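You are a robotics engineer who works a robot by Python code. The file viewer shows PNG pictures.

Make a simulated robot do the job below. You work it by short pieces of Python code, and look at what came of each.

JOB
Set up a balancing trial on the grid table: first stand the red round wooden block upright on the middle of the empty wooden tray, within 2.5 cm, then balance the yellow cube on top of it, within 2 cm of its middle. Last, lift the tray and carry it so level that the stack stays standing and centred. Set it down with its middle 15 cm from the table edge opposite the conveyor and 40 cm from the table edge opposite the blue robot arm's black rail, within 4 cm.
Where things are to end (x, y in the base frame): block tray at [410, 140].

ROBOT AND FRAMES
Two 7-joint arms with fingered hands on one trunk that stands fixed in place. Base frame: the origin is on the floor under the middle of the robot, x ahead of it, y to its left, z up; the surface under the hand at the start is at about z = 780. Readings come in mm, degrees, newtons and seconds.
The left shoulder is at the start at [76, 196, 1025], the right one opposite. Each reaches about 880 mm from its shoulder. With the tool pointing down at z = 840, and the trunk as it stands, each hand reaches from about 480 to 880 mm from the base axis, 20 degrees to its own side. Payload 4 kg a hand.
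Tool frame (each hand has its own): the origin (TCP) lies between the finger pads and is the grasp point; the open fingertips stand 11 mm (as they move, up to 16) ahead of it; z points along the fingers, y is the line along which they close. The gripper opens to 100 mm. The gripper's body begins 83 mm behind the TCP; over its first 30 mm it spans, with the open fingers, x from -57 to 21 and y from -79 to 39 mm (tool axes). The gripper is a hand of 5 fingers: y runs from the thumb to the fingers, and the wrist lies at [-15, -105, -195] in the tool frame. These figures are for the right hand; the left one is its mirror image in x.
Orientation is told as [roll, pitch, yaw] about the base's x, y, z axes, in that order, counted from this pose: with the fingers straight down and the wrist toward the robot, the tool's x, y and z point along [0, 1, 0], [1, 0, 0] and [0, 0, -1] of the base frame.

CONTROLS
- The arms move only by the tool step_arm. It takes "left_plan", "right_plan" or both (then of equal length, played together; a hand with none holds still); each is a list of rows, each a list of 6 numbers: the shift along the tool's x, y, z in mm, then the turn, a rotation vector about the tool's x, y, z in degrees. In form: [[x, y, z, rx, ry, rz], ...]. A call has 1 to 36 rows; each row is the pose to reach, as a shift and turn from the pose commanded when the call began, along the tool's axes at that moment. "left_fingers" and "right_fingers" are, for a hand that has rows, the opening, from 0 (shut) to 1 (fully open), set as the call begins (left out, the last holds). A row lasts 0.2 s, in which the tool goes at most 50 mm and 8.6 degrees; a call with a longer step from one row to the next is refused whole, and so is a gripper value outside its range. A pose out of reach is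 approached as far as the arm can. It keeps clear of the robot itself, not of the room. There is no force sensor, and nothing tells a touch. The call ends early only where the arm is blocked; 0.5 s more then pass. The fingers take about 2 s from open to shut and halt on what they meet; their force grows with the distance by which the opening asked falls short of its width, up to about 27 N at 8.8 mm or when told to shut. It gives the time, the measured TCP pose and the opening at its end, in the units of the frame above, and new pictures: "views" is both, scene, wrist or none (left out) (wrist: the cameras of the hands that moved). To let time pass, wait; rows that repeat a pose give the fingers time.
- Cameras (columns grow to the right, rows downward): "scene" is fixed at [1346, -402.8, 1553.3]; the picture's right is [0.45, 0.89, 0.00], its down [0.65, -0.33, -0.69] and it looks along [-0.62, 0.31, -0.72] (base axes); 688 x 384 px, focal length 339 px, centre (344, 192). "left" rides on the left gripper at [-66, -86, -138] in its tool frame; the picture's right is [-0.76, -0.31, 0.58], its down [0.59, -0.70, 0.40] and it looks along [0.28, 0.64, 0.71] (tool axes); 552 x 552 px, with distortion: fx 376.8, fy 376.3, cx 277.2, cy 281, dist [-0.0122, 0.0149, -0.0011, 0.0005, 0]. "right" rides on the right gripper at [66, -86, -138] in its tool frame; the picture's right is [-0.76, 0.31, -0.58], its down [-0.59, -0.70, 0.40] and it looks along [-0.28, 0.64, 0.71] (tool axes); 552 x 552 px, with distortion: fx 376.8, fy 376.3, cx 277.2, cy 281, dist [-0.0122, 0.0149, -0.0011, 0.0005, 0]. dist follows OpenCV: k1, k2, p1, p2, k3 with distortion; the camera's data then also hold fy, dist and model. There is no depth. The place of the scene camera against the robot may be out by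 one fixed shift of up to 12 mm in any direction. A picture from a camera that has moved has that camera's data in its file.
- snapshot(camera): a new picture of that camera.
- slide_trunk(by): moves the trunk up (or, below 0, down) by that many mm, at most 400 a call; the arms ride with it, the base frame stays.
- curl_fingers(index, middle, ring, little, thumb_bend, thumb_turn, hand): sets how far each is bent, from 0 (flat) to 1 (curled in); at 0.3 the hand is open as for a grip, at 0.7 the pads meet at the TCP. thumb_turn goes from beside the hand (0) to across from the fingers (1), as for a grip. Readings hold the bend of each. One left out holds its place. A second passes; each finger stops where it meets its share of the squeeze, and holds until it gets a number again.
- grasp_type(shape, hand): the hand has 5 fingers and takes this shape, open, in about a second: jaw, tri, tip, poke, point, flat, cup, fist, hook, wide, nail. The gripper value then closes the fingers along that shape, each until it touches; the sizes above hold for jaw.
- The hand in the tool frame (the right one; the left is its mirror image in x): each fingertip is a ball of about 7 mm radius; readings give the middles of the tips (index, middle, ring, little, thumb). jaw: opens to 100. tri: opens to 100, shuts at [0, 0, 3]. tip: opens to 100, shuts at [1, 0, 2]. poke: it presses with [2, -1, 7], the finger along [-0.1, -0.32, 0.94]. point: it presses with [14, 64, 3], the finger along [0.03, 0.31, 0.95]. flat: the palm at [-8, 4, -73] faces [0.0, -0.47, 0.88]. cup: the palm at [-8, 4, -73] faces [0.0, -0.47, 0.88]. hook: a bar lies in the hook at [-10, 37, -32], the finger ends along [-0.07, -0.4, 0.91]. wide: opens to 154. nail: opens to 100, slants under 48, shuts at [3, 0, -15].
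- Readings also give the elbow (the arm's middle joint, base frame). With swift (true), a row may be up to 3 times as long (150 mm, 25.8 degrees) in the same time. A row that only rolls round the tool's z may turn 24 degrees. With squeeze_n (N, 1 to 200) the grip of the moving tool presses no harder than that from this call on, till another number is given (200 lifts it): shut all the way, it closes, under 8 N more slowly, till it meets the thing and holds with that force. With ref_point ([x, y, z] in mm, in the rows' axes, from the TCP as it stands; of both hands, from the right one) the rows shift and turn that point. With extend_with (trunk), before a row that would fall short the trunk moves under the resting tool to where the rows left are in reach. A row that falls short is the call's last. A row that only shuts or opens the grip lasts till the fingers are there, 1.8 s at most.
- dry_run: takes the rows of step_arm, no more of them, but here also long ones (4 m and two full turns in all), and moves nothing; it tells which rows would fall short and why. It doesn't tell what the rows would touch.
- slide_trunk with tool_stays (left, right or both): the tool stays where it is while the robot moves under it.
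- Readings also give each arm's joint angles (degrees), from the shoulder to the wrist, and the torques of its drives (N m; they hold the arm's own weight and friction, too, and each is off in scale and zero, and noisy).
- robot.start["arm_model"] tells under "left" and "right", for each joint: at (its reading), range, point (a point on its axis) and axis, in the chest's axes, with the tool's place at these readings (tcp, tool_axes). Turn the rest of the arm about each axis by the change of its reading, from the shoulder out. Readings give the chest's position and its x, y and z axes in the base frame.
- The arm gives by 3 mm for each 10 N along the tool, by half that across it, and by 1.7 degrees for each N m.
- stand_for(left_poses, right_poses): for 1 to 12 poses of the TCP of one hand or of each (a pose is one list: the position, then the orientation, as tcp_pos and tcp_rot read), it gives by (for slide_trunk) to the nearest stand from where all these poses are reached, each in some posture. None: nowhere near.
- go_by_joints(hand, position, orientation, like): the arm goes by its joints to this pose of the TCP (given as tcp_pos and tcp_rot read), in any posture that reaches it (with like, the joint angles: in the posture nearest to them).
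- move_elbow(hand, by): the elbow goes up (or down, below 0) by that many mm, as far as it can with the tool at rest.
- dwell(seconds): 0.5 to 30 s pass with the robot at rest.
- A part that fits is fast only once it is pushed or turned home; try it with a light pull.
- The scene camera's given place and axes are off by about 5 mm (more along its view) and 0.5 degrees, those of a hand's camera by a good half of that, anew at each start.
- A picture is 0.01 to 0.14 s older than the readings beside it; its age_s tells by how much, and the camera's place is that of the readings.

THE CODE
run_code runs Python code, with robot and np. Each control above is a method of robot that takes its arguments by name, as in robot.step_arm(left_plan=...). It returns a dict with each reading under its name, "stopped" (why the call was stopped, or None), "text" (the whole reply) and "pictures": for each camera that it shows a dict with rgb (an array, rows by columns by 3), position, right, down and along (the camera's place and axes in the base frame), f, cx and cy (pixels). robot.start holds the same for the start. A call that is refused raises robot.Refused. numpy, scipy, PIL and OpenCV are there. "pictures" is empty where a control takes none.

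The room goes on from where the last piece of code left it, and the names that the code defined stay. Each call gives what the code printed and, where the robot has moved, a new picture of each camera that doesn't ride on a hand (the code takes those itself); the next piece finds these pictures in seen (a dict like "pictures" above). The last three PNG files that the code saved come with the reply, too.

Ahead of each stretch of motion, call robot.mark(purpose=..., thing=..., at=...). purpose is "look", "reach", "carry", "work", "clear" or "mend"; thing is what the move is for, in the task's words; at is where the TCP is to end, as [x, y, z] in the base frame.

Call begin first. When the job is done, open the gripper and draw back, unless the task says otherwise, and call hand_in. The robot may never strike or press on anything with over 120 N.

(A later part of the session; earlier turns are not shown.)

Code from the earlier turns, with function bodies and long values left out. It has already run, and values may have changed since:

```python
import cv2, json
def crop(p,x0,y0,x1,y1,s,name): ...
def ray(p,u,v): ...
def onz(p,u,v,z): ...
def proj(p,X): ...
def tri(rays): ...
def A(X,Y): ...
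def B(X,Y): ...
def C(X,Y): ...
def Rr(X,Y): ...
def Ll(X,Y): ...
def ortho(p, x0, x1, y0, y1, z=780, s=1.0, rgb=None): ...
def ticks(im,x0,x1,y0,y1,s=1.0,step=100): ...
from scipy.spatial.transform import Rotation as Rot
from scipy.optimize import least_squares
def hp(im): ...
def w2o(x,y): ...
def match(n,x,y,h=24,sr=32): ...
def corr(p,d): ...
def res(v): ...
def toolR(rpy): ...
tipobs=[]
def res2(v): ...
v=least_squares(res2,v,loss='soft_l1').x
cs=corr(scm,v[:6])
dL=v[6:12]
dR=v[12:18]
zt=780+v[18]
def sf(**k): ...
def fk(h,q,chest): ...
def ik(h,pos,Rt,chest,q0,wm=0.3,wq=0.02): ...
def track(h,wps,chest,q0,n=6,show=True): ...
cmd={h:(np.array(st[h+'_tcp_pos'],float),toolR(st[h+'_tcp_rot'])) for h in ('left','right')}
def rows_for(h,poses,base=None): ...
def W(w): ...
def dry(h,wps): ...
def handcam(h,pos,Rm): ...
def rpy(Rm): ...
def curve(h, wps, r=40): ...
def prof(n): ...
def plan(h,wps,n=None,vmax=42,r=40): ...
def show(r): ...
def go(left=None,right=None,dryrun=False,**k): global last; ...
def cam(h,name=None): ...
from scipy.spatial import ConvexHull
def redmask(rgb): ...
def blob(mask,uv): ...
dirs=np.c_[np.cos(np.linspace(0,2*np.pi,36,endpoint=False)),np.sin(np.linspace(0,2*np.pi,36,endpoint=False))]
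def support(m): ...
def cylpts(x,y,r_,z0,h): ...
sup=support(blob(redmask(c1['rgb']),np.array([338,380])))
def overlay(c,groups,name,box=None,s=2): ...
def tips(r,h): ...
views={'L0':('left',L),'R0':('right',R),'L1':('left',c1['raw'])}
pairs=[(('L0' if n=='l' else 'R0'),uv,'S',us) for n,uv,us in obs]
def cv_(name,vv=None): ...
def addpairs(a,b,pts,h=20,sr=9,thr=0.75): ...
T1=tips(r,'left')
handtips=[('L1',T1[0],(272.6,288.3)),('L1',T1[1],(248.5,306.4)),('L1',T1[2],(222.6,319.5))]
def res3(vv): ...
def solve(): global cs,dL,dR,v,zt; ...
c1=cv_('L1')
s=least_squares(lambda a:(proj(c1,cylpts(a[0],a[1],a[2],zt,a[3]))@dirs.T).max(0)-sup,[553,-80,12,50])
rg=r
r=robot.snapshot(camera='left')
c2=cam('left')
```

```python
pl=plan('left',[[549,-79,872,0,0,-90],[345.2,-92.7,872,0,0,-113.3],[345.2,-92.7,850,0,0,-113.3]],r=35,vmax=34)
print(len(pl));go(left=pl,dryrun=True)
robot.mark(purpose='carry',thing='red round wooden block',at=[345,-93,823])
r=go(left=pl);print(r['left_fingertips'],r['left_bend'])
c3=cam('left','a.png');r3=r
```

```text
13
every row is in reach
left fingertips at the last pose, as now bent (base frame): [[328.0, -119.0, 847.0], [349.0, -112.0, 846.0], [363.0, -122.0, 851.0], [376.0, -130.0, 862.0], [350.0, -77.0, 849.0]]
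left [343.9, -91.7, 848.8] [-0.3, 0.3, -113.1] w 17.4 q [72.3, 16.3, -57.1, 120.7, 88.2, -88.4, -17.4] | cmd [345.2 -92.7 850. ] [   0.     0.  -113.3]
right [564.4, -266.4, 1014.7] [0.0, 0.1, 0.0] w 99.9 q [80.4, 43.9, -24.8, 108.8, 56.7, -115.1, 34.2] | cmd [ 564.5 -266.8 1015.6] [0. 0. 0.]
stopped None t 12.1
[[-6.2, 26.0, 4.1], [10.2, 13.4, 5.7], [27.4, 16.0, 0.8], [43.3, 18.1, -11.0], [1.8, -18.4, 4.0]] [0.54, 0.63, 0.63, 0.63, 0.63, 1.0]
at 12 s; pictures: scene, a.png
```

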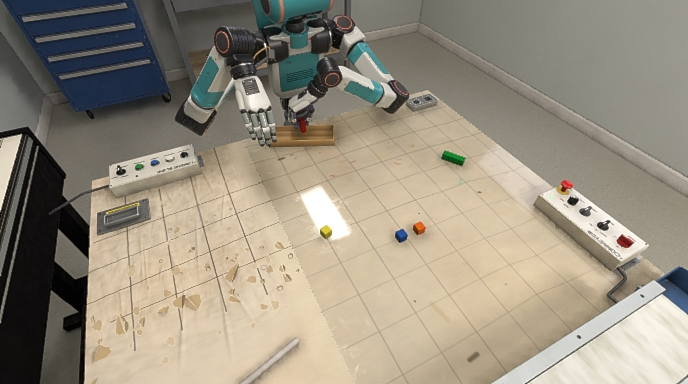

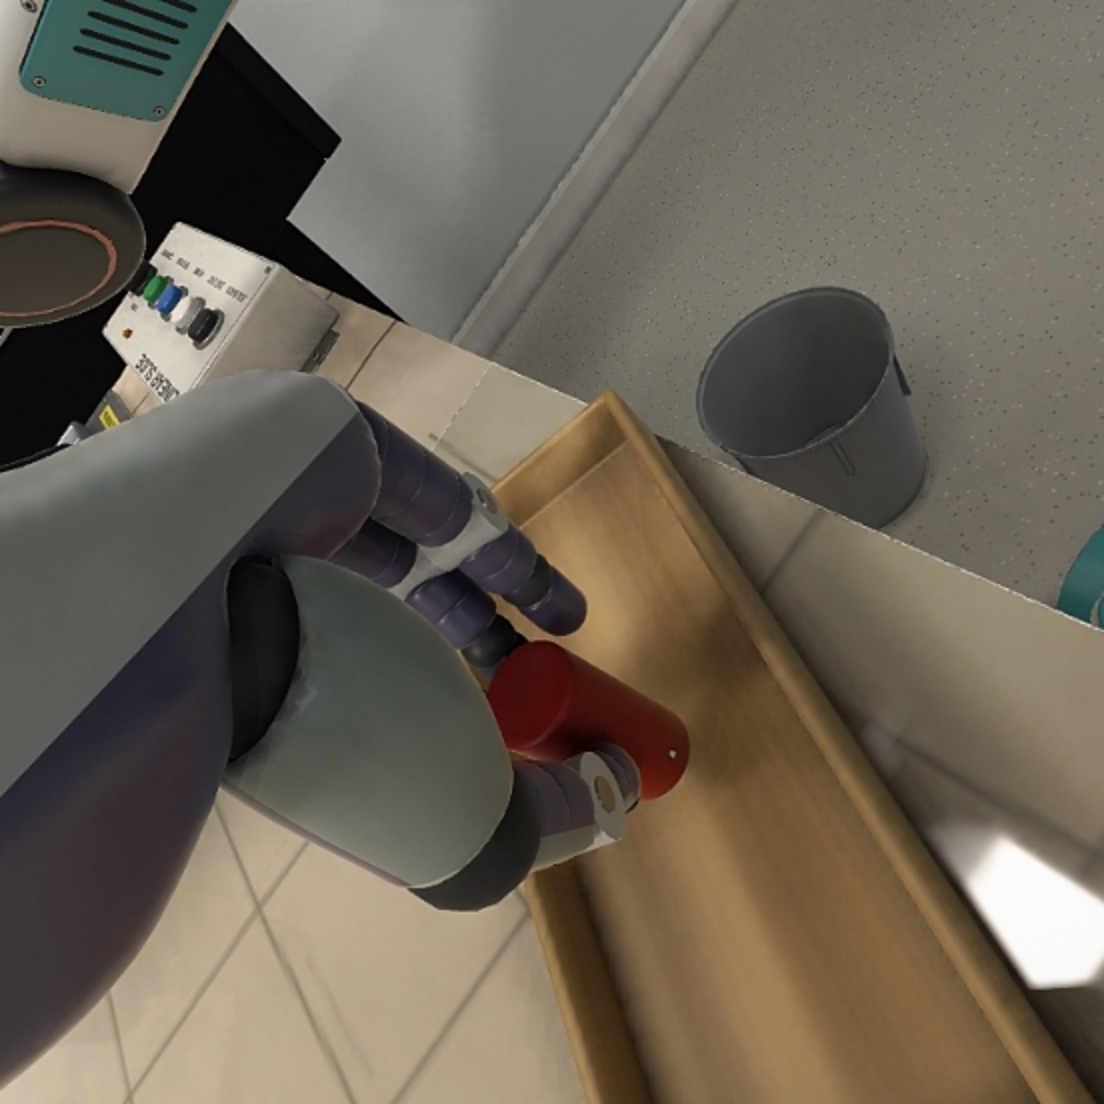

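```python
views['L3']=('left',c3['raw'])
def traymodel(cx,cy,ang,Ln,Wd,H,t,f,z0=None,n=60):
    z0=zt if z0 is None else z0
    u=np.array([np.cos(np.radians(ang)),np.sin(np.radians(ang)),0]);w=np.array([u[1],-u[0],0]);c=np.array([cx,cy,z0])
    def rect(a,b,z):
        k=[c+u*i*a/2+w*j*b/2+[0,0,z] for i,j in ((-1,1),(1,1),(1,-1),(-1,-1),(-1,1))]
        return np.vstack([np.linspace(k[i],k[i+1],n if i%2==0 else n//3) for i in range(4)])
    return [rect(Ln,Wd,H),rect(Ln-2*t,Wd-2*t,H),rect(Ln-2*t,Wd-2*t,f),rect(Ln,Wd,0)]
tm=[349.3,-94.5,66.7,238,90,29,4.5,5]
overlay(c3,traymodel(*tm),'a.png',(220,180,552,552),3)
crop(c3,235,185,345,275,9,'b.png')
crop(c3,230,300,360,420,8,'c.png')
```

```text
at 12 s; pictures: a.png, b.png, c.png
```

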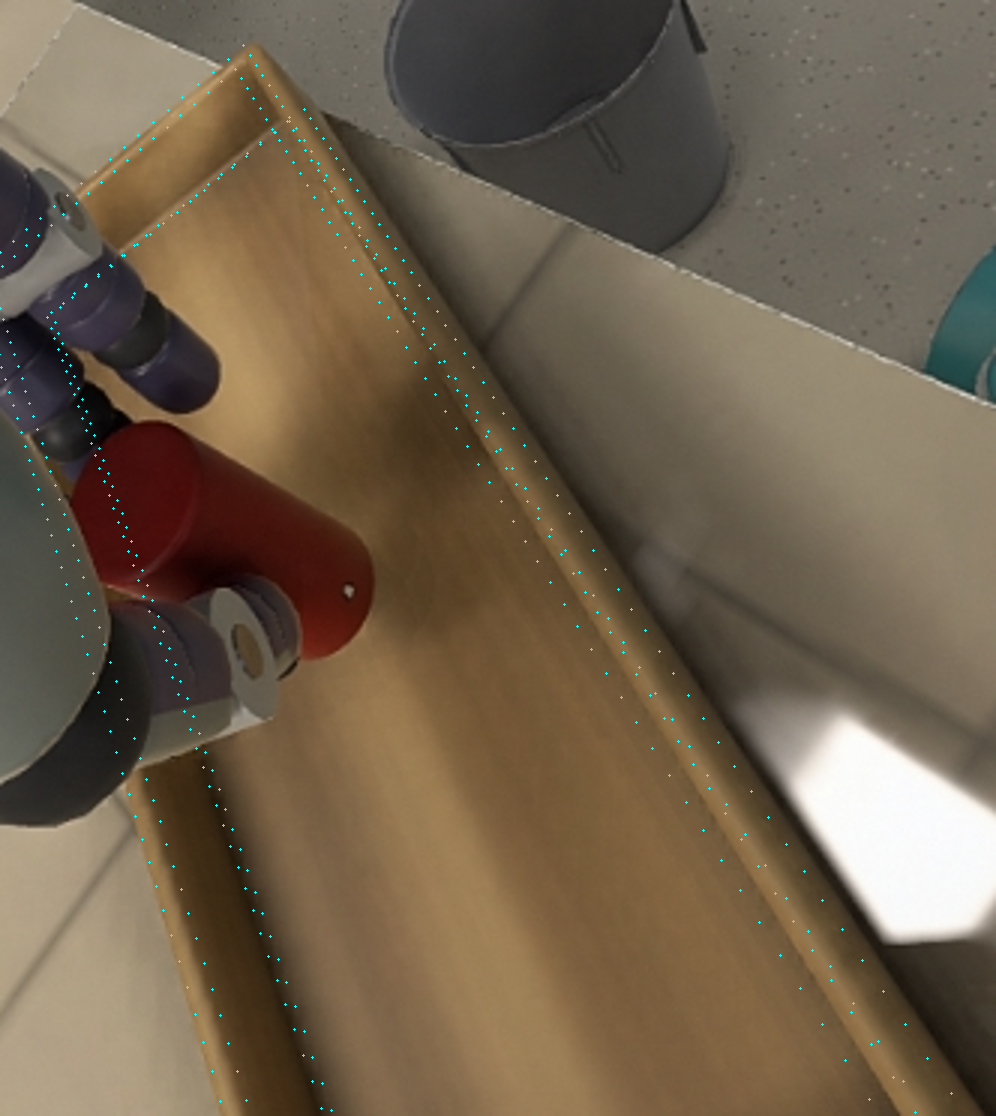

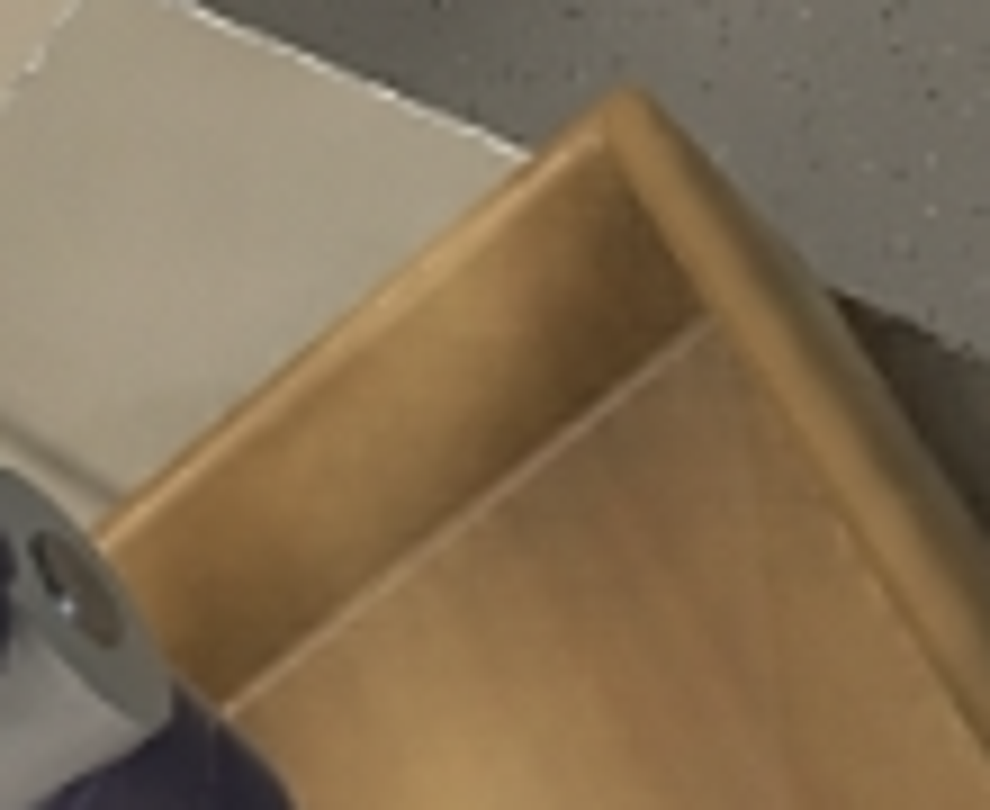

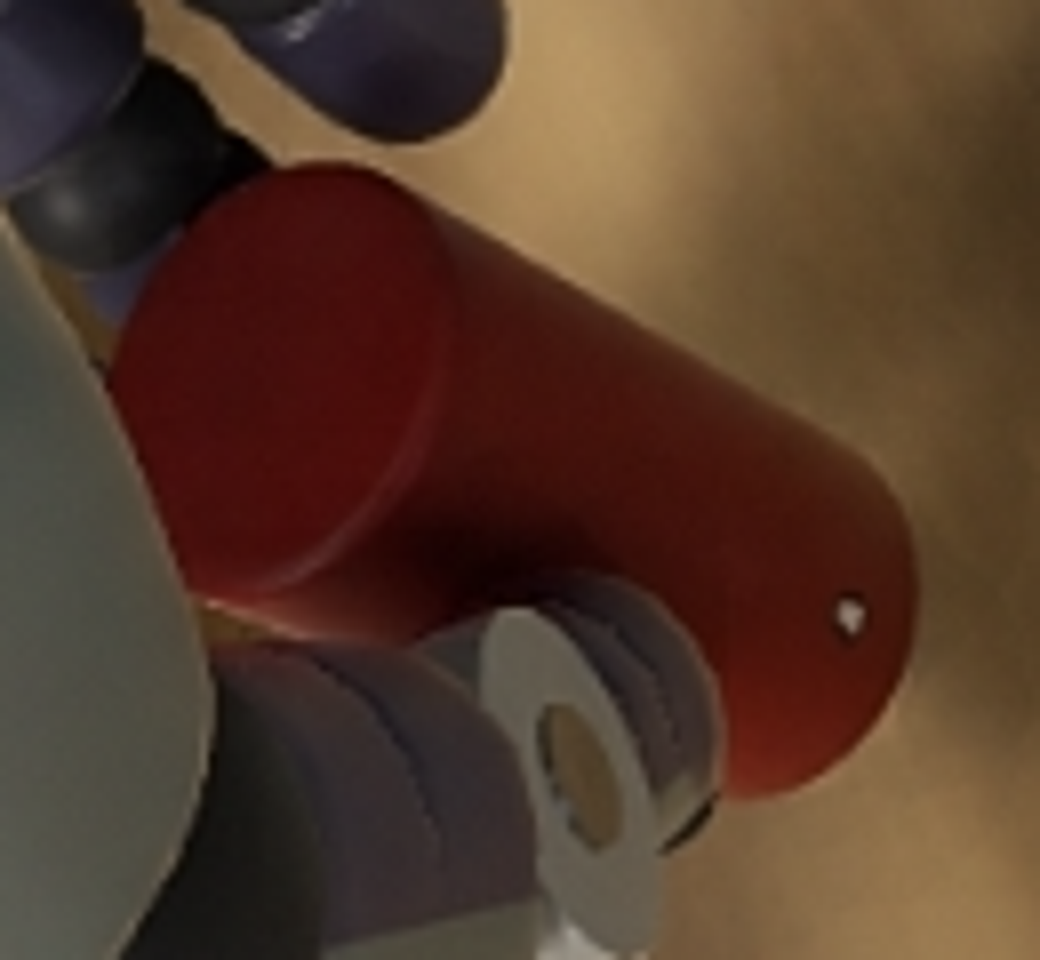

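```python
def cylT(a,r_=12,h=50):
    ax=np.array([np.tan(np.radians(a[3])),np.tan(np.radians(a[4])),1]);ax/=np.linalg.norm(ax)
    e1=np.cross(ax,[0,1,0]);e1/=np.linalg.norm(e1);e2=np.cross(ax,e1)
    t=np.linspace(0,2*np.pi,240,endpoint=False);ring=r_*(np.outer(np.cos(t),e1)+np.outer(np.sin(t),e2))
    return a[:3]+ring,a[:3]+ring+h*ax
def polyd(poly,pts):
    c=poly.astype(np.float32).reshape(-1,1,2)
    return np.array([cv2.pointPolygonTest(c,(float(x),float(y)),True) for x,y in pts])
def Cc(pts): return np.array(pts)/8+[230,300]-0.5
top=Cc([(330,160),(255,178),(180,230),(115,365),(420,205),(455,300),(440,410),(390,500),(310,572),(240,598)])
outl=Cc([(520,262),(700,368),(850,458),(905,525),(918,600),(900,690),(840,765),(760,798),(300,630),(380,160+12)])
for r_,h in ((12,50),(12,51),(12.5,50)):
    def f(a):
        b,t=cylT(a,r_,h);pb,pt=proj(c3,b),proj(c3,t);al=np.vstack([pb,pt])
        return np.r_[polyd(pt,top),polyd(al[ConvexHull(al).vertices],outl)]
    s=least_squares(f,[349,-93,812,0,0],diff_step=1e-4,x_scale=1,jac=lambda a:np.array([(f(a+0.05*e)-f(a-0.05*e))/0.1 for e in np.eye(5)]).T)
    b,t=cylT(s.x,r_,h)
    print(r_,h,s.x,round(np.std(s.fun),2),'lowest',b[:,2].min(),'mid',(b.mean(0)*.3+t.mean(0)*.7))
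print(tips(r3,'left'))
sc3=cam('scene');b,t=cylT(s.x,12,50)
overlay(sc3,[b[::12],t[::12]]+traymodel(*tm,n=24),'a.png',(262,105,342,155),12)
```

```text
12 50 [347.  -86.6 813.3  -1.2  -3.4] 0.28 lowest 812.5568748122075 mid [346.2 -88.7 848.3]
12 51 [347.2 -87.4 811.9  -1.3  -2.9] 0.27 lowest 811.2094427645637 mid [346.3 -89.2 847.5]
12.5 50 [347.8 -89.2 809.2  -1.1  -4.5] 0.37 lowest 808.2018054199203 mid [347.1 -91.9 844.1]
[[ 328.  -113.2  844.6]
 [ 348.  -108.   843. ]
 [ 362.8 -117.2  847.8]
 [ 376.7 -125.4  859.5]
 [ 352.8  -75.5  844.9]]
at 12 s; pictures: a.png
```

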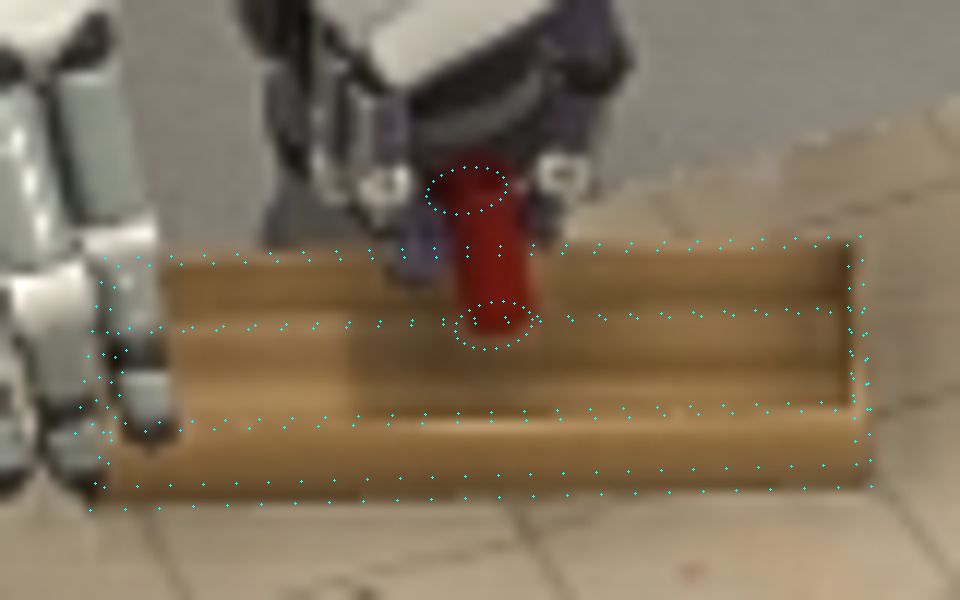

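```python
def tpt(a,i,j,kind):
    cx,cy,ang,Ln,Wd,H,t,f=a
    u=np.array([np.cos(np.radians(ang)),np.sin(np.radians(ang)),0]);w=np.array([u[1],-u[0],0]);c=np.array([cx,cy,zt])
    ins={'ot':0,'it':t,'if':t,'ob':0}[kind];z={'ot':H,'it':H,'if':f,'ob':0}[kind]
    return c+u*i*(Ln/2-ins)+w*j*(Wd/2-ins)+[0,0,z]
EDG={'front':((-1,1),(1,1)),'back':((-1,-1),(1,-1)),'right':((-1,-1),(-1,1)),'left':((1,-1),(1,1))}
def q1(X,Y): return (452+X/6-.5,Y/6-.5)
def q3(X,Y): return (235+X/9-.5,185+Y/9-.5)
def q3a(X,Y): return (220+X/3-.5,180+Y/3-.5)
tobs=[('L1','right','ot',q1(330,148)),('L1','right','ot',q1(580,5)),('L1','right','if',q1(440,292)),('L1','right','if',q1(595,210)),
('L1','front','ob',q1(345,400)),('L1','front','ob',q1(595,950)),('L1','front','it',q1(375,200)),('L1','front','it',q1(595,625)),
('L3','right','ot',q3(590,105)),('L3','right','ot',q3(130,495)),('L3','right','if',q3(690,325)),('L3','right','if',q3(240,695)),
('L3','back','it',q3(640,200)),('L3','back','it',q3(980,745)),('L3','back','it',q3a(880,1090)),('L3','back','ob',q3a(700,690)),('L3','back','ob',q3a(990,1112)),('L3','back','ob',q3(980,530)),
('L3','front','ot',q3a(128,795)),('L3','front','ot',q3a(220,1110)),('L3','front','if',q3a(208,760)),('L3','front','if',q3a(325,1100)),
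('S','front','ob',A(300,441)),('S','front','ob',A(1000,427)),('S','left','ot',A(1002,190)),('S','left','ot',A(1014,345)),('S','back','ot',A(320,195)),('S','back','ot',A(980,179))]
def tres(a):
    out=[]
    for n,e,k,uv in tobs:
        c=cv_(n);o,d=ray(c,*uv);p1,p2=[tpt(a,*ij,k) for ij in EDG[e]]
        nn=np.cross(d,p2-p1);nn/=np.linalg.norm(nn);out.append((p1-o)@nn/(2 if n=='S' else 0.7))
    return np.array(out)
s=least_squares(tres,tm,loss='soft_l1');print(s.x,s.fun);tm=list(s.x)
```

```text
[348.  -95.4  66.5 239.6  93.6  27.2   5.1   5.9] [ 0.2 -0.4 -0.7 -1.1 -0.1  0.1 -0.8  0.3  0.4  0.5  0.1  0.6  0.4  0.5 -0.6 -0.6  0.8 -0.4 -0.6 -0.8  0.9  0.6  1.3  0.3 -0.3  0.3  0.1 -0.1]
at 12 s; pictures: none, as the robot has not moved
```

```python
robot.mark(purpose='carry',thing='red round wooden block',at=[346,-100,823])
r=go(left=plan('left',[[346.0,-99.5,823.0,0,0,-113.3]],n=6));print(r['left_fingertips'],r['left_bend'])
c4=cam('left');r4=r
crop(c4,230,300,360,420,8,'c.png')
```

```text
left [345.9, -99.3, 824.3] [-0.3, 0.3, -113.0] w 18.4 q [69.9, 16.1, -59.5, 119.7, 84.9, -86.6, -19.3] | cmd [346.  -99.5 823. ] [   0.     0.  -113.3]
right [564.3, -266.5, 1015.1] [0.0, 0.1, 0.0] w 99.9 q [80.4, 43.9, -24.8, 108.7, 56.7, -115.2, 34.2] | cmd [ 564.5 -266.8 1015.6] [0. 0. 0.]
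stopped None t 13.6
[[-6.2, 26.0, 4.1], [10.2, 13.4, 5.7], [27.4, 16.0, 0.8], [43.3, 18.1, -11.0], [-1.0, -18.0, 2.4]] [0.54, 0.63, 0.63, 0.63, 0.63, 1.0]
at 14 s; pictures: scene, c.png
```

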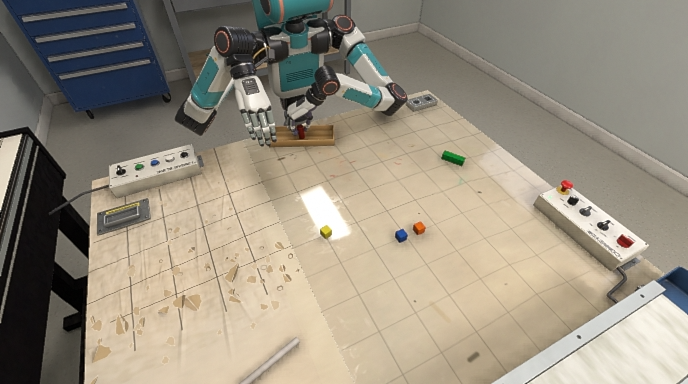

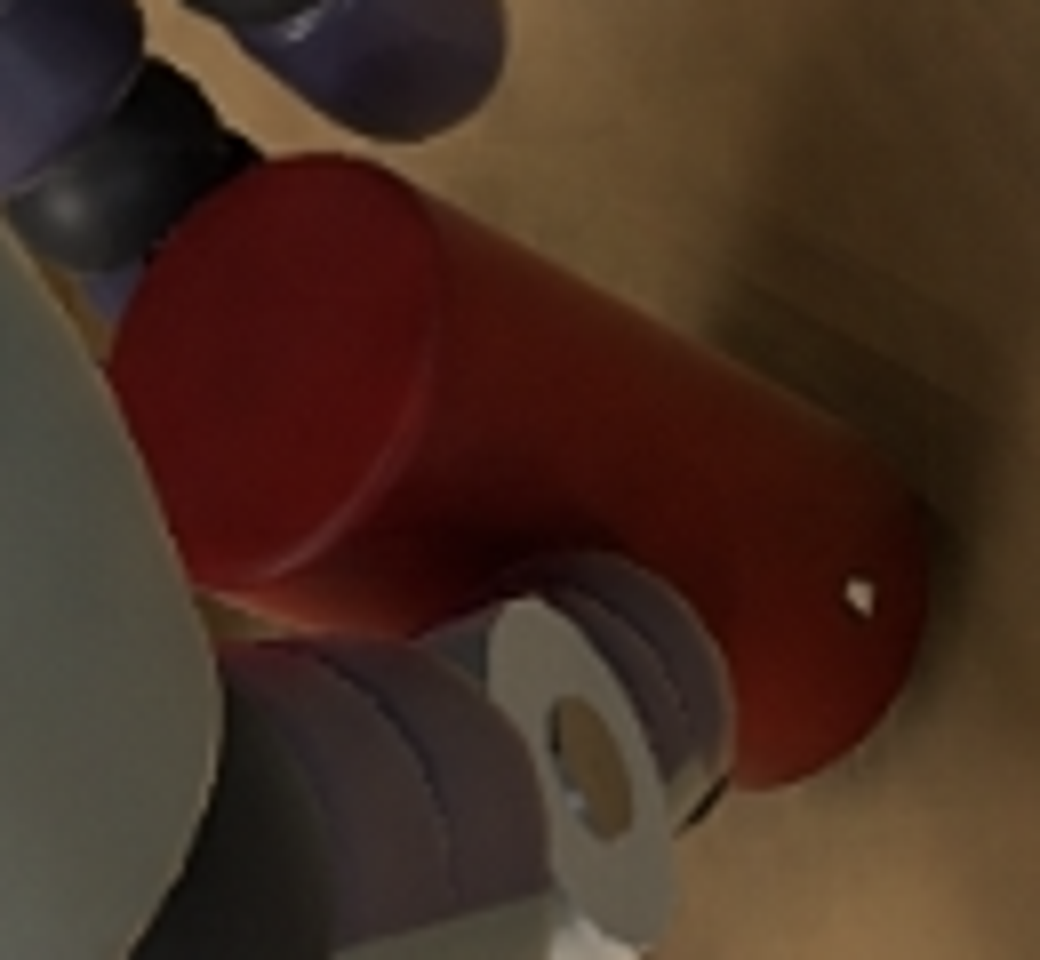

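```python
robot.mark(purpose='clear',thing='red round wooden block',at=[403,55,872])
r=go(left=[cmd['left']],left_fingers=0.55);print(r['left_fingertips'])
c5=cam('left','b.png')
tp=np.array(r['left_fingertips'])
assert tp[4,1]<-27 and tp[1,1]>27
r=go(left=plan('left',[[346,-99.5,872,0,0,-113.4],[403,55,872,0,0,-113.5]],r=18,vmax=30))
c6=cam('left','a.png');r6=r
```

```text
left [345.8, -99.4, 823.8] [-0.3, 0.2, -113.1] w 57.2 q [69.9, 16.1, -59.6, 119.7, 84.9, -86.6, -19.4] | cmd [346.  -99.5 823. ] [   0.     0.  -113.3]
right [564.3, -266.6, 1015.1] [0.0, 0.1, 0.0] w 99.9 q [80.4, 43.9, -24.8, 108.7, 56.7, -115.2, 34.2] | cmd [ 564.5 -266.8 1015.6] [0. 0. 0.]
stopped None t 15.5
[[-5.6, 35.9, 3.9], [10.7, 34.6, 3.5], [27.8, 34.1, 1.4], [42.9, 36.3, -13.2], [-0.3, -36.2, 2.9]]
left [403.3, 54.3, 875.5] [-0.1, 0.2, -113.5] w 55.4 q [70.0, 36.0, -43.3, 119.0, 103.8, -95.8, -35.2] | cmd [403.  55. 872.] [   0.     0.  -113.5]
right [564.5, -265.6, 1015.4] [0.0, 0.1, 0.0] w 99.9 q [80.4, 43.8, -24.9, 108.8, 56.7, -115.2, 34.3] | cmd [ 564.5 -266.8 1015.6] [0. 0. 0.]
stopped None t 18.4
at 18 s; pictures: scene, b.png, a.png
```

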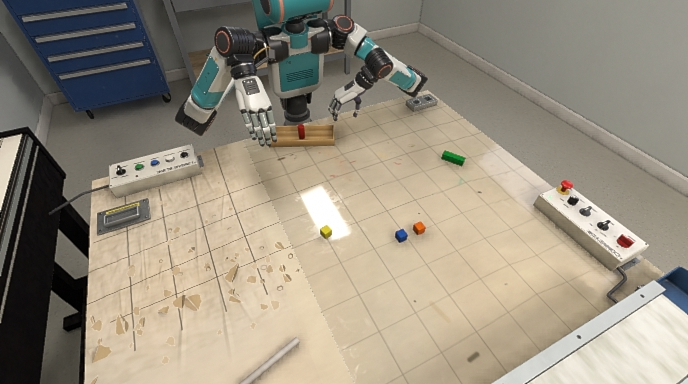

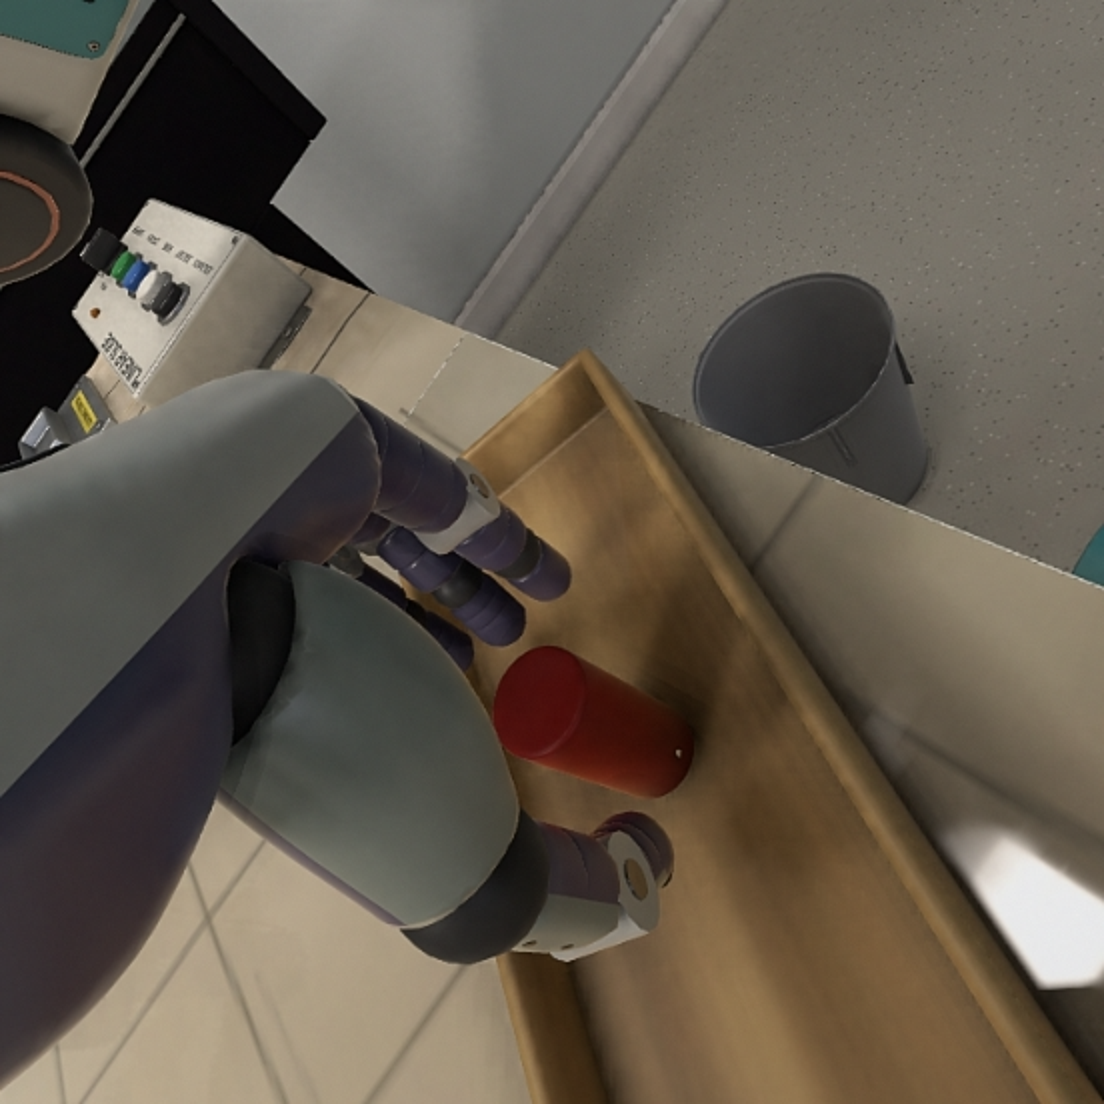

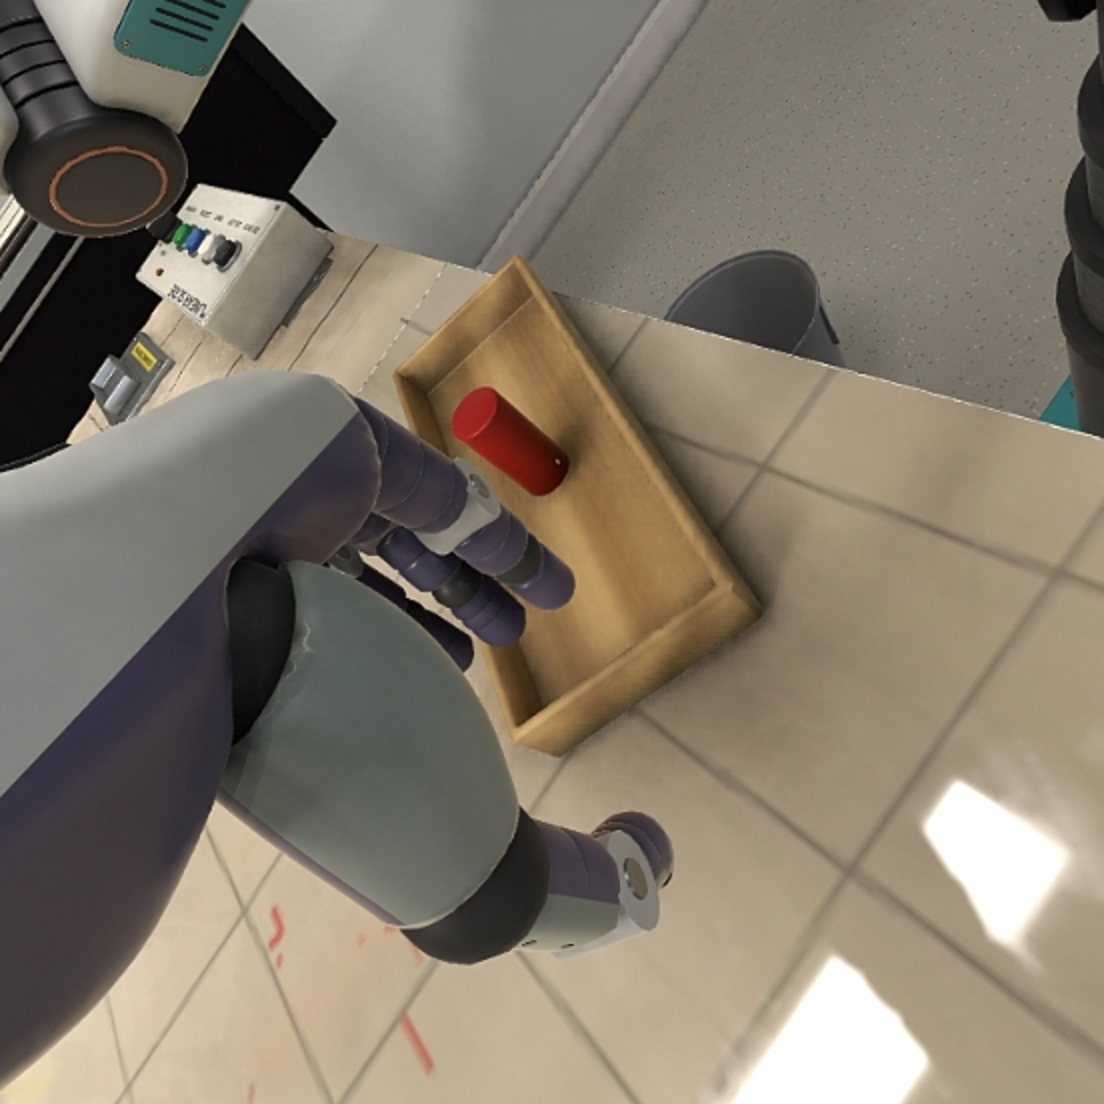

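```python
views['L6']=('left',c6['raw']);views['L5']=('left',c5['raw'])
def redmask2(rgb):
    f=rgb.astype(float);return (f[...,0]>2.2*f[...,1])&(f[...,0]>2.2*f[...,2])&(f[...,0]>30)
su5=support(blob(redmask2(c5['rgb']),np.array([295,360])));su6=support(blob(redmask2(c6['rgb']),np.array([255,220])))
s=least_squares(lambda a:np.r_[(proj(c5,cylpts(*a))@dirs.T).max(0)-su5,(proj(c6,cylpts(*a))@dirs.T).max(0)-su6],[348,-95,12,786,50],loss='soft_l1');print(s.x,np.std(s.fun));red=s.x
overlay(c6,traymodel(*tm)+[cylpts(*red)[::3]],'b.png',(180,110,400,390),4)
print('yellow',tri([ray(cs,*B(160,195)),ray(cv_('R0'),*C(372-6,276-6))]))
pl=plan('right',[[775,-200,890,0,0,11],[795,-194.5,845,0,0,12.5]],r=30)
print(len(pl));go(right=pl,dryrun=True)
robot.mark(purpose='reach',thing='yellow cube',at=[795,-194,798])
r=go(right=pl,right_fingers=0.55);r7=r;print(r['right_fingertips'])
c7=cam('right','a.png')
```

```text
[346.  -95.6  12.1 787.4  50.2] 0.4989973713292354
yellow (array([ 795.6, -197.5,  804.4]), [0.3, 0.3])
12
every row is in reach
right fingertips at the last pose, as now bent (base frame): [[847.0, -176.0, 846.0], [853.0, -192.0, 842.0], [857.0, -208.0, 846.0], [856.0, -224.0, 867.0], [738.0, -206.0, 843.0]]
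left [403.2, 53.9, 875.9] [-0.1, 0.2, -113.5] w 55.4 q [70.2, 35.9, -43.2, 119.0, 103.9, -95.8, -35.0] | cmd [403.  55. 872.] [   0.     0.  -113.5]
right [794.3, -193.3, 845.3] [0.1, -0.1, 12.4] w 55.5 q [85.4, 22.0, -46.2, 52.2, 50.0, -71.5, 6.0] | cmd [ 795.  -194.5  845. ] [ 0.   0.  12.5]
stopped None t 21.6
[[5.1, 33.9, 4.0], [-11.2, 35.4, 4.3], [-26.8, 35.6, 1.0], [-42.9, 36.0, -13.4], [0.5, -34.9, 3.4]]
at 22 s; pictures: scene, b.png, a.png
```

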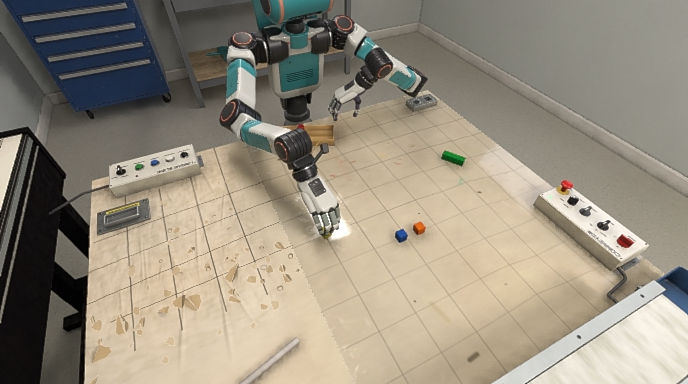

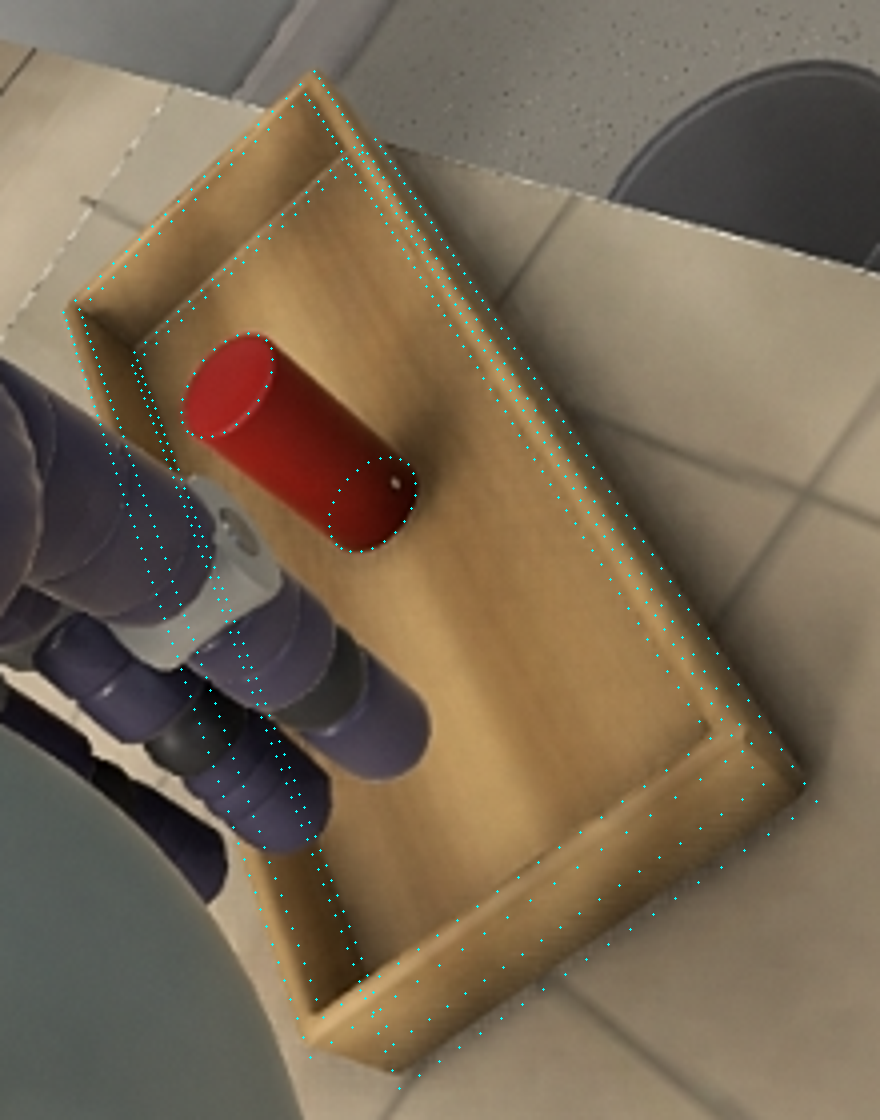

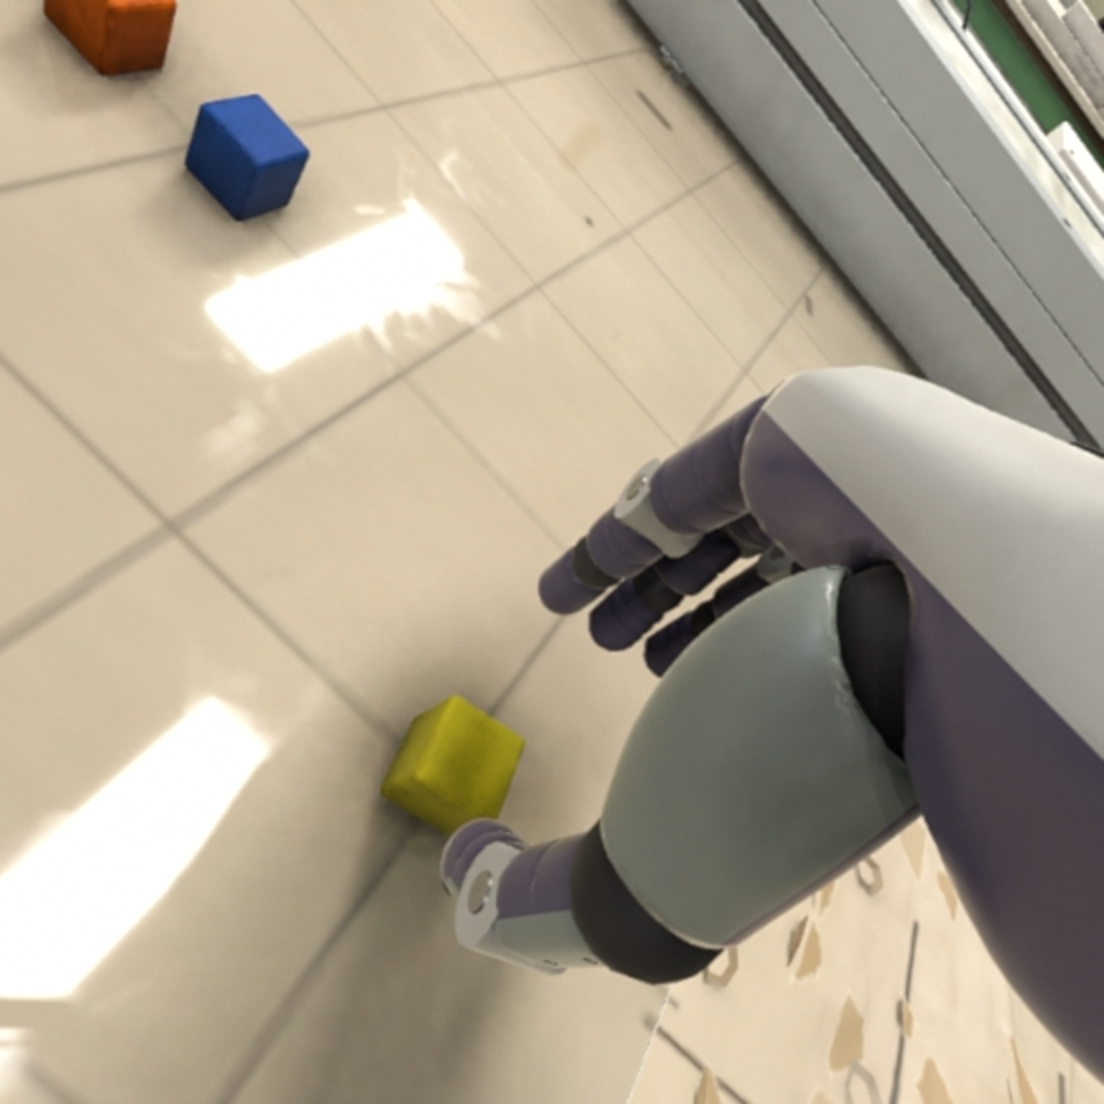

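```python
views['R7']=('right',c7['raw'])
addpairs('R7','R0',[(797,-98),(799,-300+100*0+0) ,(900,-98),(900,-200),(1003,-98),(1003,-200),(697,-205)][:1]+[(900,-98),(1003,-98),(1003,-200),(1078,-83)])
T7=tips(r7,'right')
def cubepts(x,y,z0,ang,a=25,n=8):
    Rz=Rot.from_euler('z',ang,degrees=True).as_matrix();k=np.array([[i,j,l] for i in(-1,1) for j in(-1,1) for l in (0,2)])*a/2
    E=[np.linspace(p,q,n) for p in k for q in k if abs(np.abs(p-q).sum()-a)<1e-6]
    return np.vstack(E)@Rz.T+[x,y,z0]
overlay(c7,[cubepts(795.6,-197.5,zt,12.5),T7],'a.png',(180,260,350,440),6)
```

```text
(797, -98) -0.2 -0.4 0.93; (900, -98) -0.6 -0.4 0.99; (1003, -98) -1.6 -0.6 0.99; (1003, -200) -1.6 -1.4 0.4; (1078, -83) -2.6 -0.8 1.0;
at 22 s; pictures: a.png
```

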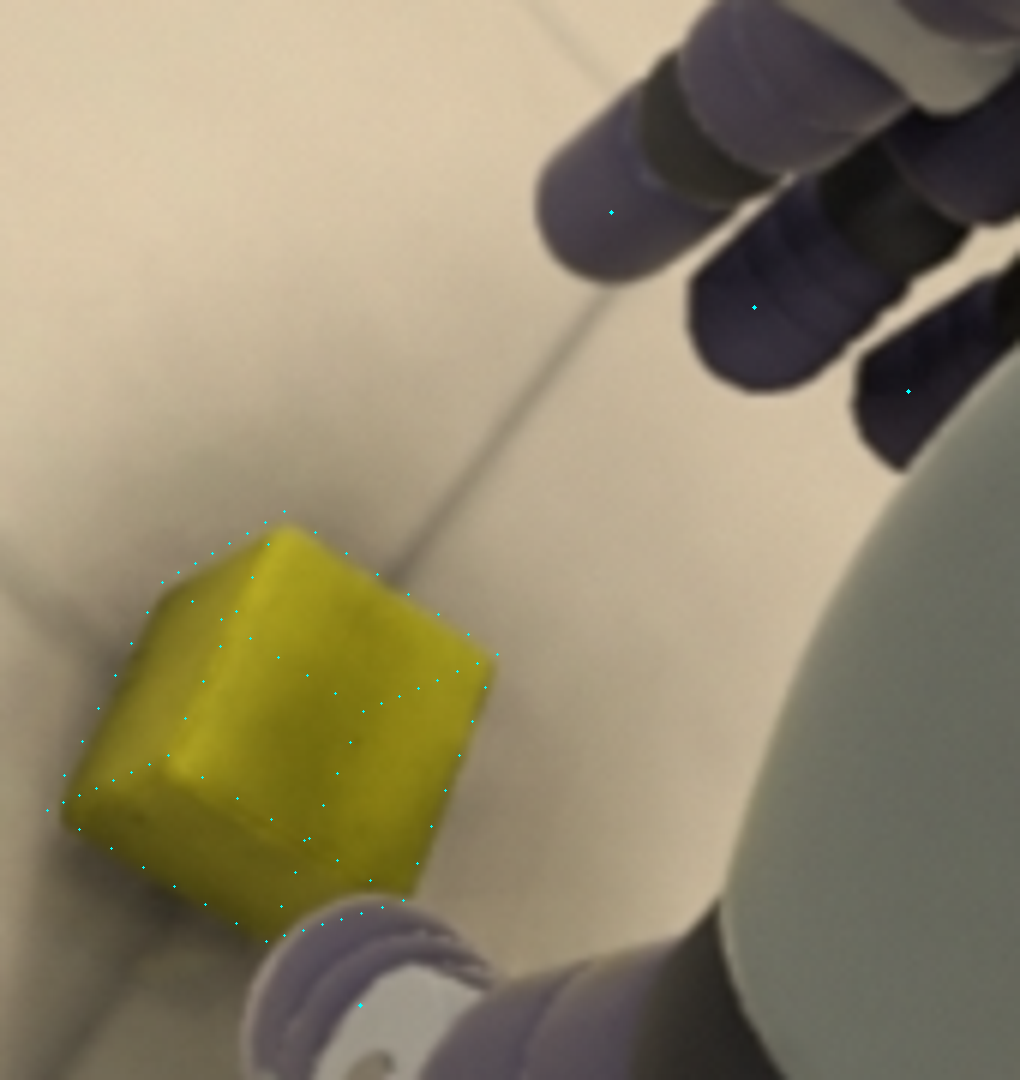

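```python
robot.mark(purpose='reach',thing='yellow cube',at=[795,-195.5,797.5])
r=go(right=plan('right',[[795,-195.6,797.5,0,0,12.5]],n=5))
r=go(right=[cmd['right']],right_fingers=0,squeeze_n=14)
print(r['right_fingertips'],r['right_bend']);r8=r
c8=cam('right')
overlay(c8,[cubepts(795.3,-198,zt,12.5),tips(r8,'right')],'a.png',(190,260,360,440),6)
```

```text
left [403.2, 53.9, 875.9] [-0.1, 0.2, -113.5] w 55.4 q [70.2, 35.9, -43.2, 119.0, 103.9, -95.8, -35.0] | cmd [403.  55. 872.] [   0.     0.  -113.5]
right [795.8, -193.4, 796.8] [0.1, -0.1, 12.4] w 55.5 q [81.0, 22.0, -46.2, 52.0, 48.8, -67.3, 5.7] | cmd [ 795.  -195.6  797.5] [ 0.   0.  12.5]
stopped None t 22.9
left [403.2, 53.9, 875.9] [-0.1, 0.2, -113.5] w 55.4 q [70.2, 35.9, -43.2, 119.0, 103.9, -95.8, -35.0] | cmd [403.  55. 872.] [   0.     0.  -113.5]
right [795.8, -193.3, 797.1] [0.1, -0.1, 12.4] w 20.9 q [81.0, 22.0, -46.2, 52.0, 48.8, -67.3, 5.8] | cmd [ 795.  -195.6  797.5] [ 0.   0.  12.5]
stopped None t 25.1
[[5.9, 14.6, 3.9], [-11.1, 16.3, 3.8], [-26.5, 10.4, 1.8], [-43.0, 12.5, -10.8], [0.1, -20.0, 2.4]] [0.63, 0.63, 0.68, 0.68, 0.59, 1.0]
at 25 s; pictures: scene, a.png
```

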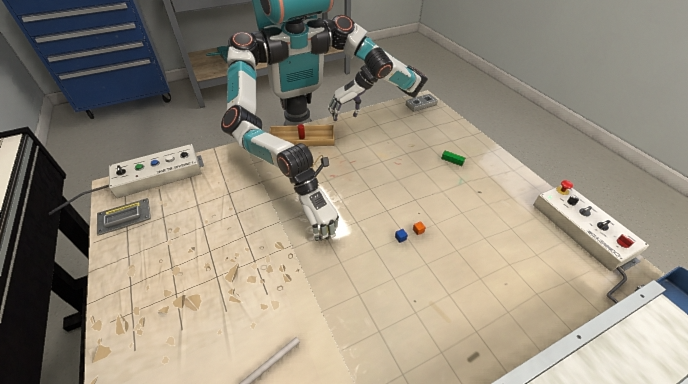

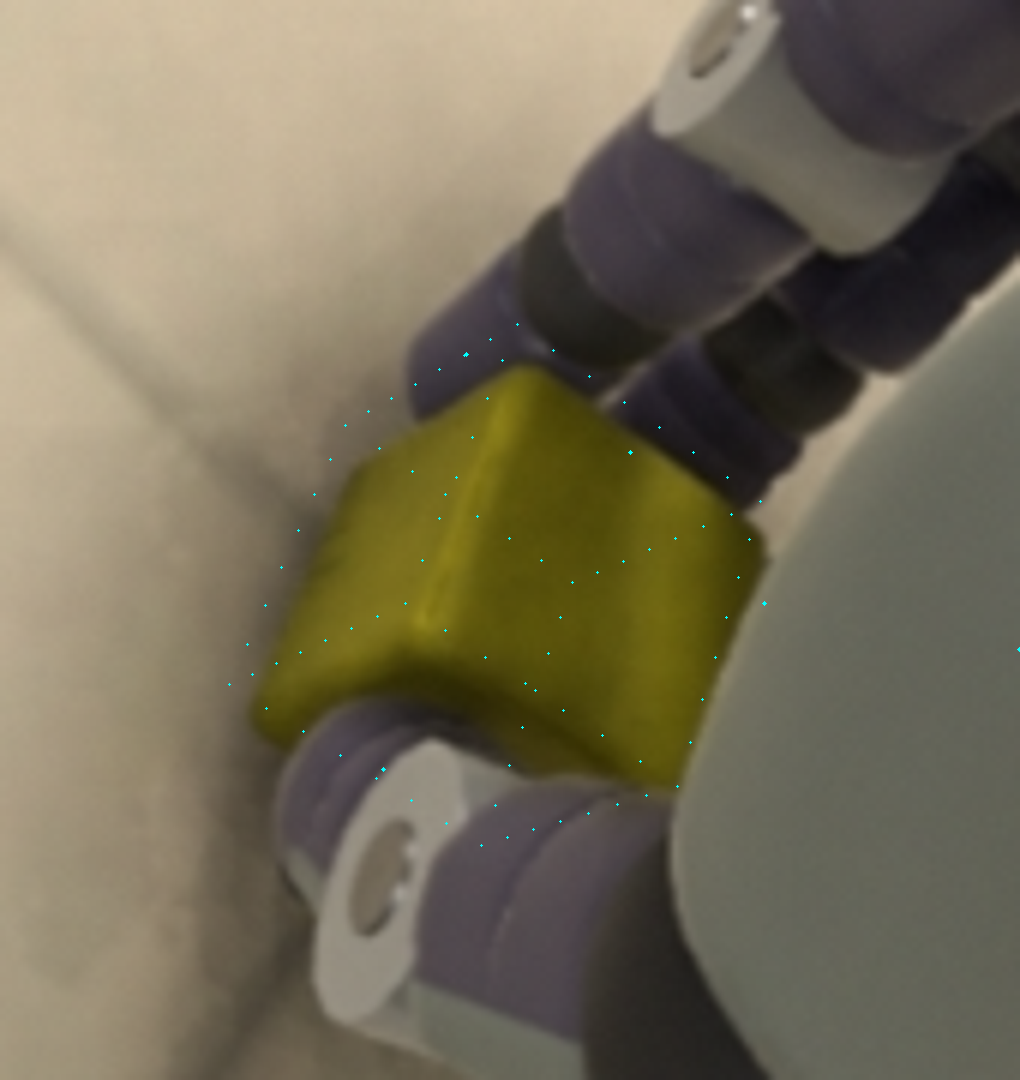

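```python
pl=plan('right',[[785,-194,860,0,0,14],[520,-140,890,0,0,45]],r=45,vmax=42)
print(len(pl));go(right=pl,dryrun=True)
robot.mark(purpose='carry',thing='yellow cube',at=[346,-95,855])
r=go(right=pl);print(r['right_fingertips'])
r=robot.slide_trunk(by=200,tool_stays='both');show(r);print(r['text']);r9=r
c9=cam('right','a.png')
```

```text
13
every row is in reach
right fingertips at the last pose, as now bent (base frame): [[526.0, -124.0, 887.0], [539.0, -135.0, 887.0], [546.0, -151.0, 890.0], [559.0, -161.0, 902.0], [506.0, -153.0, 889.0]]
left [403.1, 53.9, 875.9] [-0.1, 0.2, -113.5] w 55.4 q [70.0, 35.9, -43.3, 119.0, 103.7, -95.7, -35.3] | cmd [403.  55. 872.] [   0.     0.  -113.5]
right [518.3, -140.6, 888.9] [0.0, 0.0, 45.1] w 20.2 q [66.7, 47.0, -35.3, 119.7, 73.5, -88.6, 11.5] | cmd [ 520. -140.  890.] [ 0.  0. 45.]
stopped None t 28.0
[[6.7, 14.8, 2.6], [-11.1, 16.3, 3.8], [-26.9, 8.6, 1.0], [-43.5, 10.8, -10.7], [-0.1, -21.0, 1.6]]
left [402.0, 53.5, 874.0] [-0.1, 0.2, -113.5] w 55.4 q [46.4, 36.3, -55.0, 103.9, 87.6, -81.9, -59.9] | cmd [403.  55. 872.] [   0.     0.  -113.5]
right [520.1, -139.8, 887.9] [0.1, 0.1, 45.1] w 19.4 q [41.9, 45.5, -46.5, 106.0, 59.3, -63.6, -1.0] | cmd [ 520. -140.  890.] [ 0.  0. 45.]
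stopped None t 31.5
time: 31.5
left_tcp_pos: [402.0, 53.5, 874.0]
left_tcp_rot: [-0.1, 0.2, -113.5]
left_grip_width: 55.4
left_shape: jaw
left_bend: [0.48, 0.48, 0.48, 0.49, 0.48, 1.0]
left_fingertips: [[-4.9, 34.8, 4.0], [10.7, 34.6, 3.5], [27.5, 35.2, 1.8], [42.9, 36.3, -13.2], [-0.3, -36.2, 2.9]]
left_joint angles: [46.4, 36.3, -55.0, 103.9, 87.6, -81.9, -59.9]
left_joint torques: [14.33, 3.4, 4.19, 5.14, 0.46, 0.35, 0.05]
left_elbow: [248.2, 378.4, 1029.3]
right_tcp_pos: [520.1, -139.8, 887.9]
right_tcp_rot: [0.1, 0.1, 45.1]
right_grip_width: 19.4
right_shape: jaw
right_bend: [0.65, 0.64, 0.68, 0.68, 0.6, 1.0]
right_fingertips: [[6.7, 14.8, 2.6], [-10.6, 15.0, 4.5], [-26.9, 8.6, 1.0], [-43.5, 10.8, -10.7], [-0.3, -20.9, 2.4]]
right_joint angles: [41.9, 45.5, -46.5, 106.0, 59.3, -63.6, -1.0]
right_joint torques: [14.33, 5.59, 7.2, 2.71, 0.01, 0.79, 0.16]
right_elbow: [212.7, -426.3, 1041.1]
trunk travel left (down, up): [-425.0, 322.0]
chest position: [14.9, -0.5, 1227.1]
chest axes: [[0.9989, -0.0001, -0.047], [0.0001, 1.0, 0.0], [0.047, 0.0, 0.9989]]
at 31 s; pictures: scene, a.png
```

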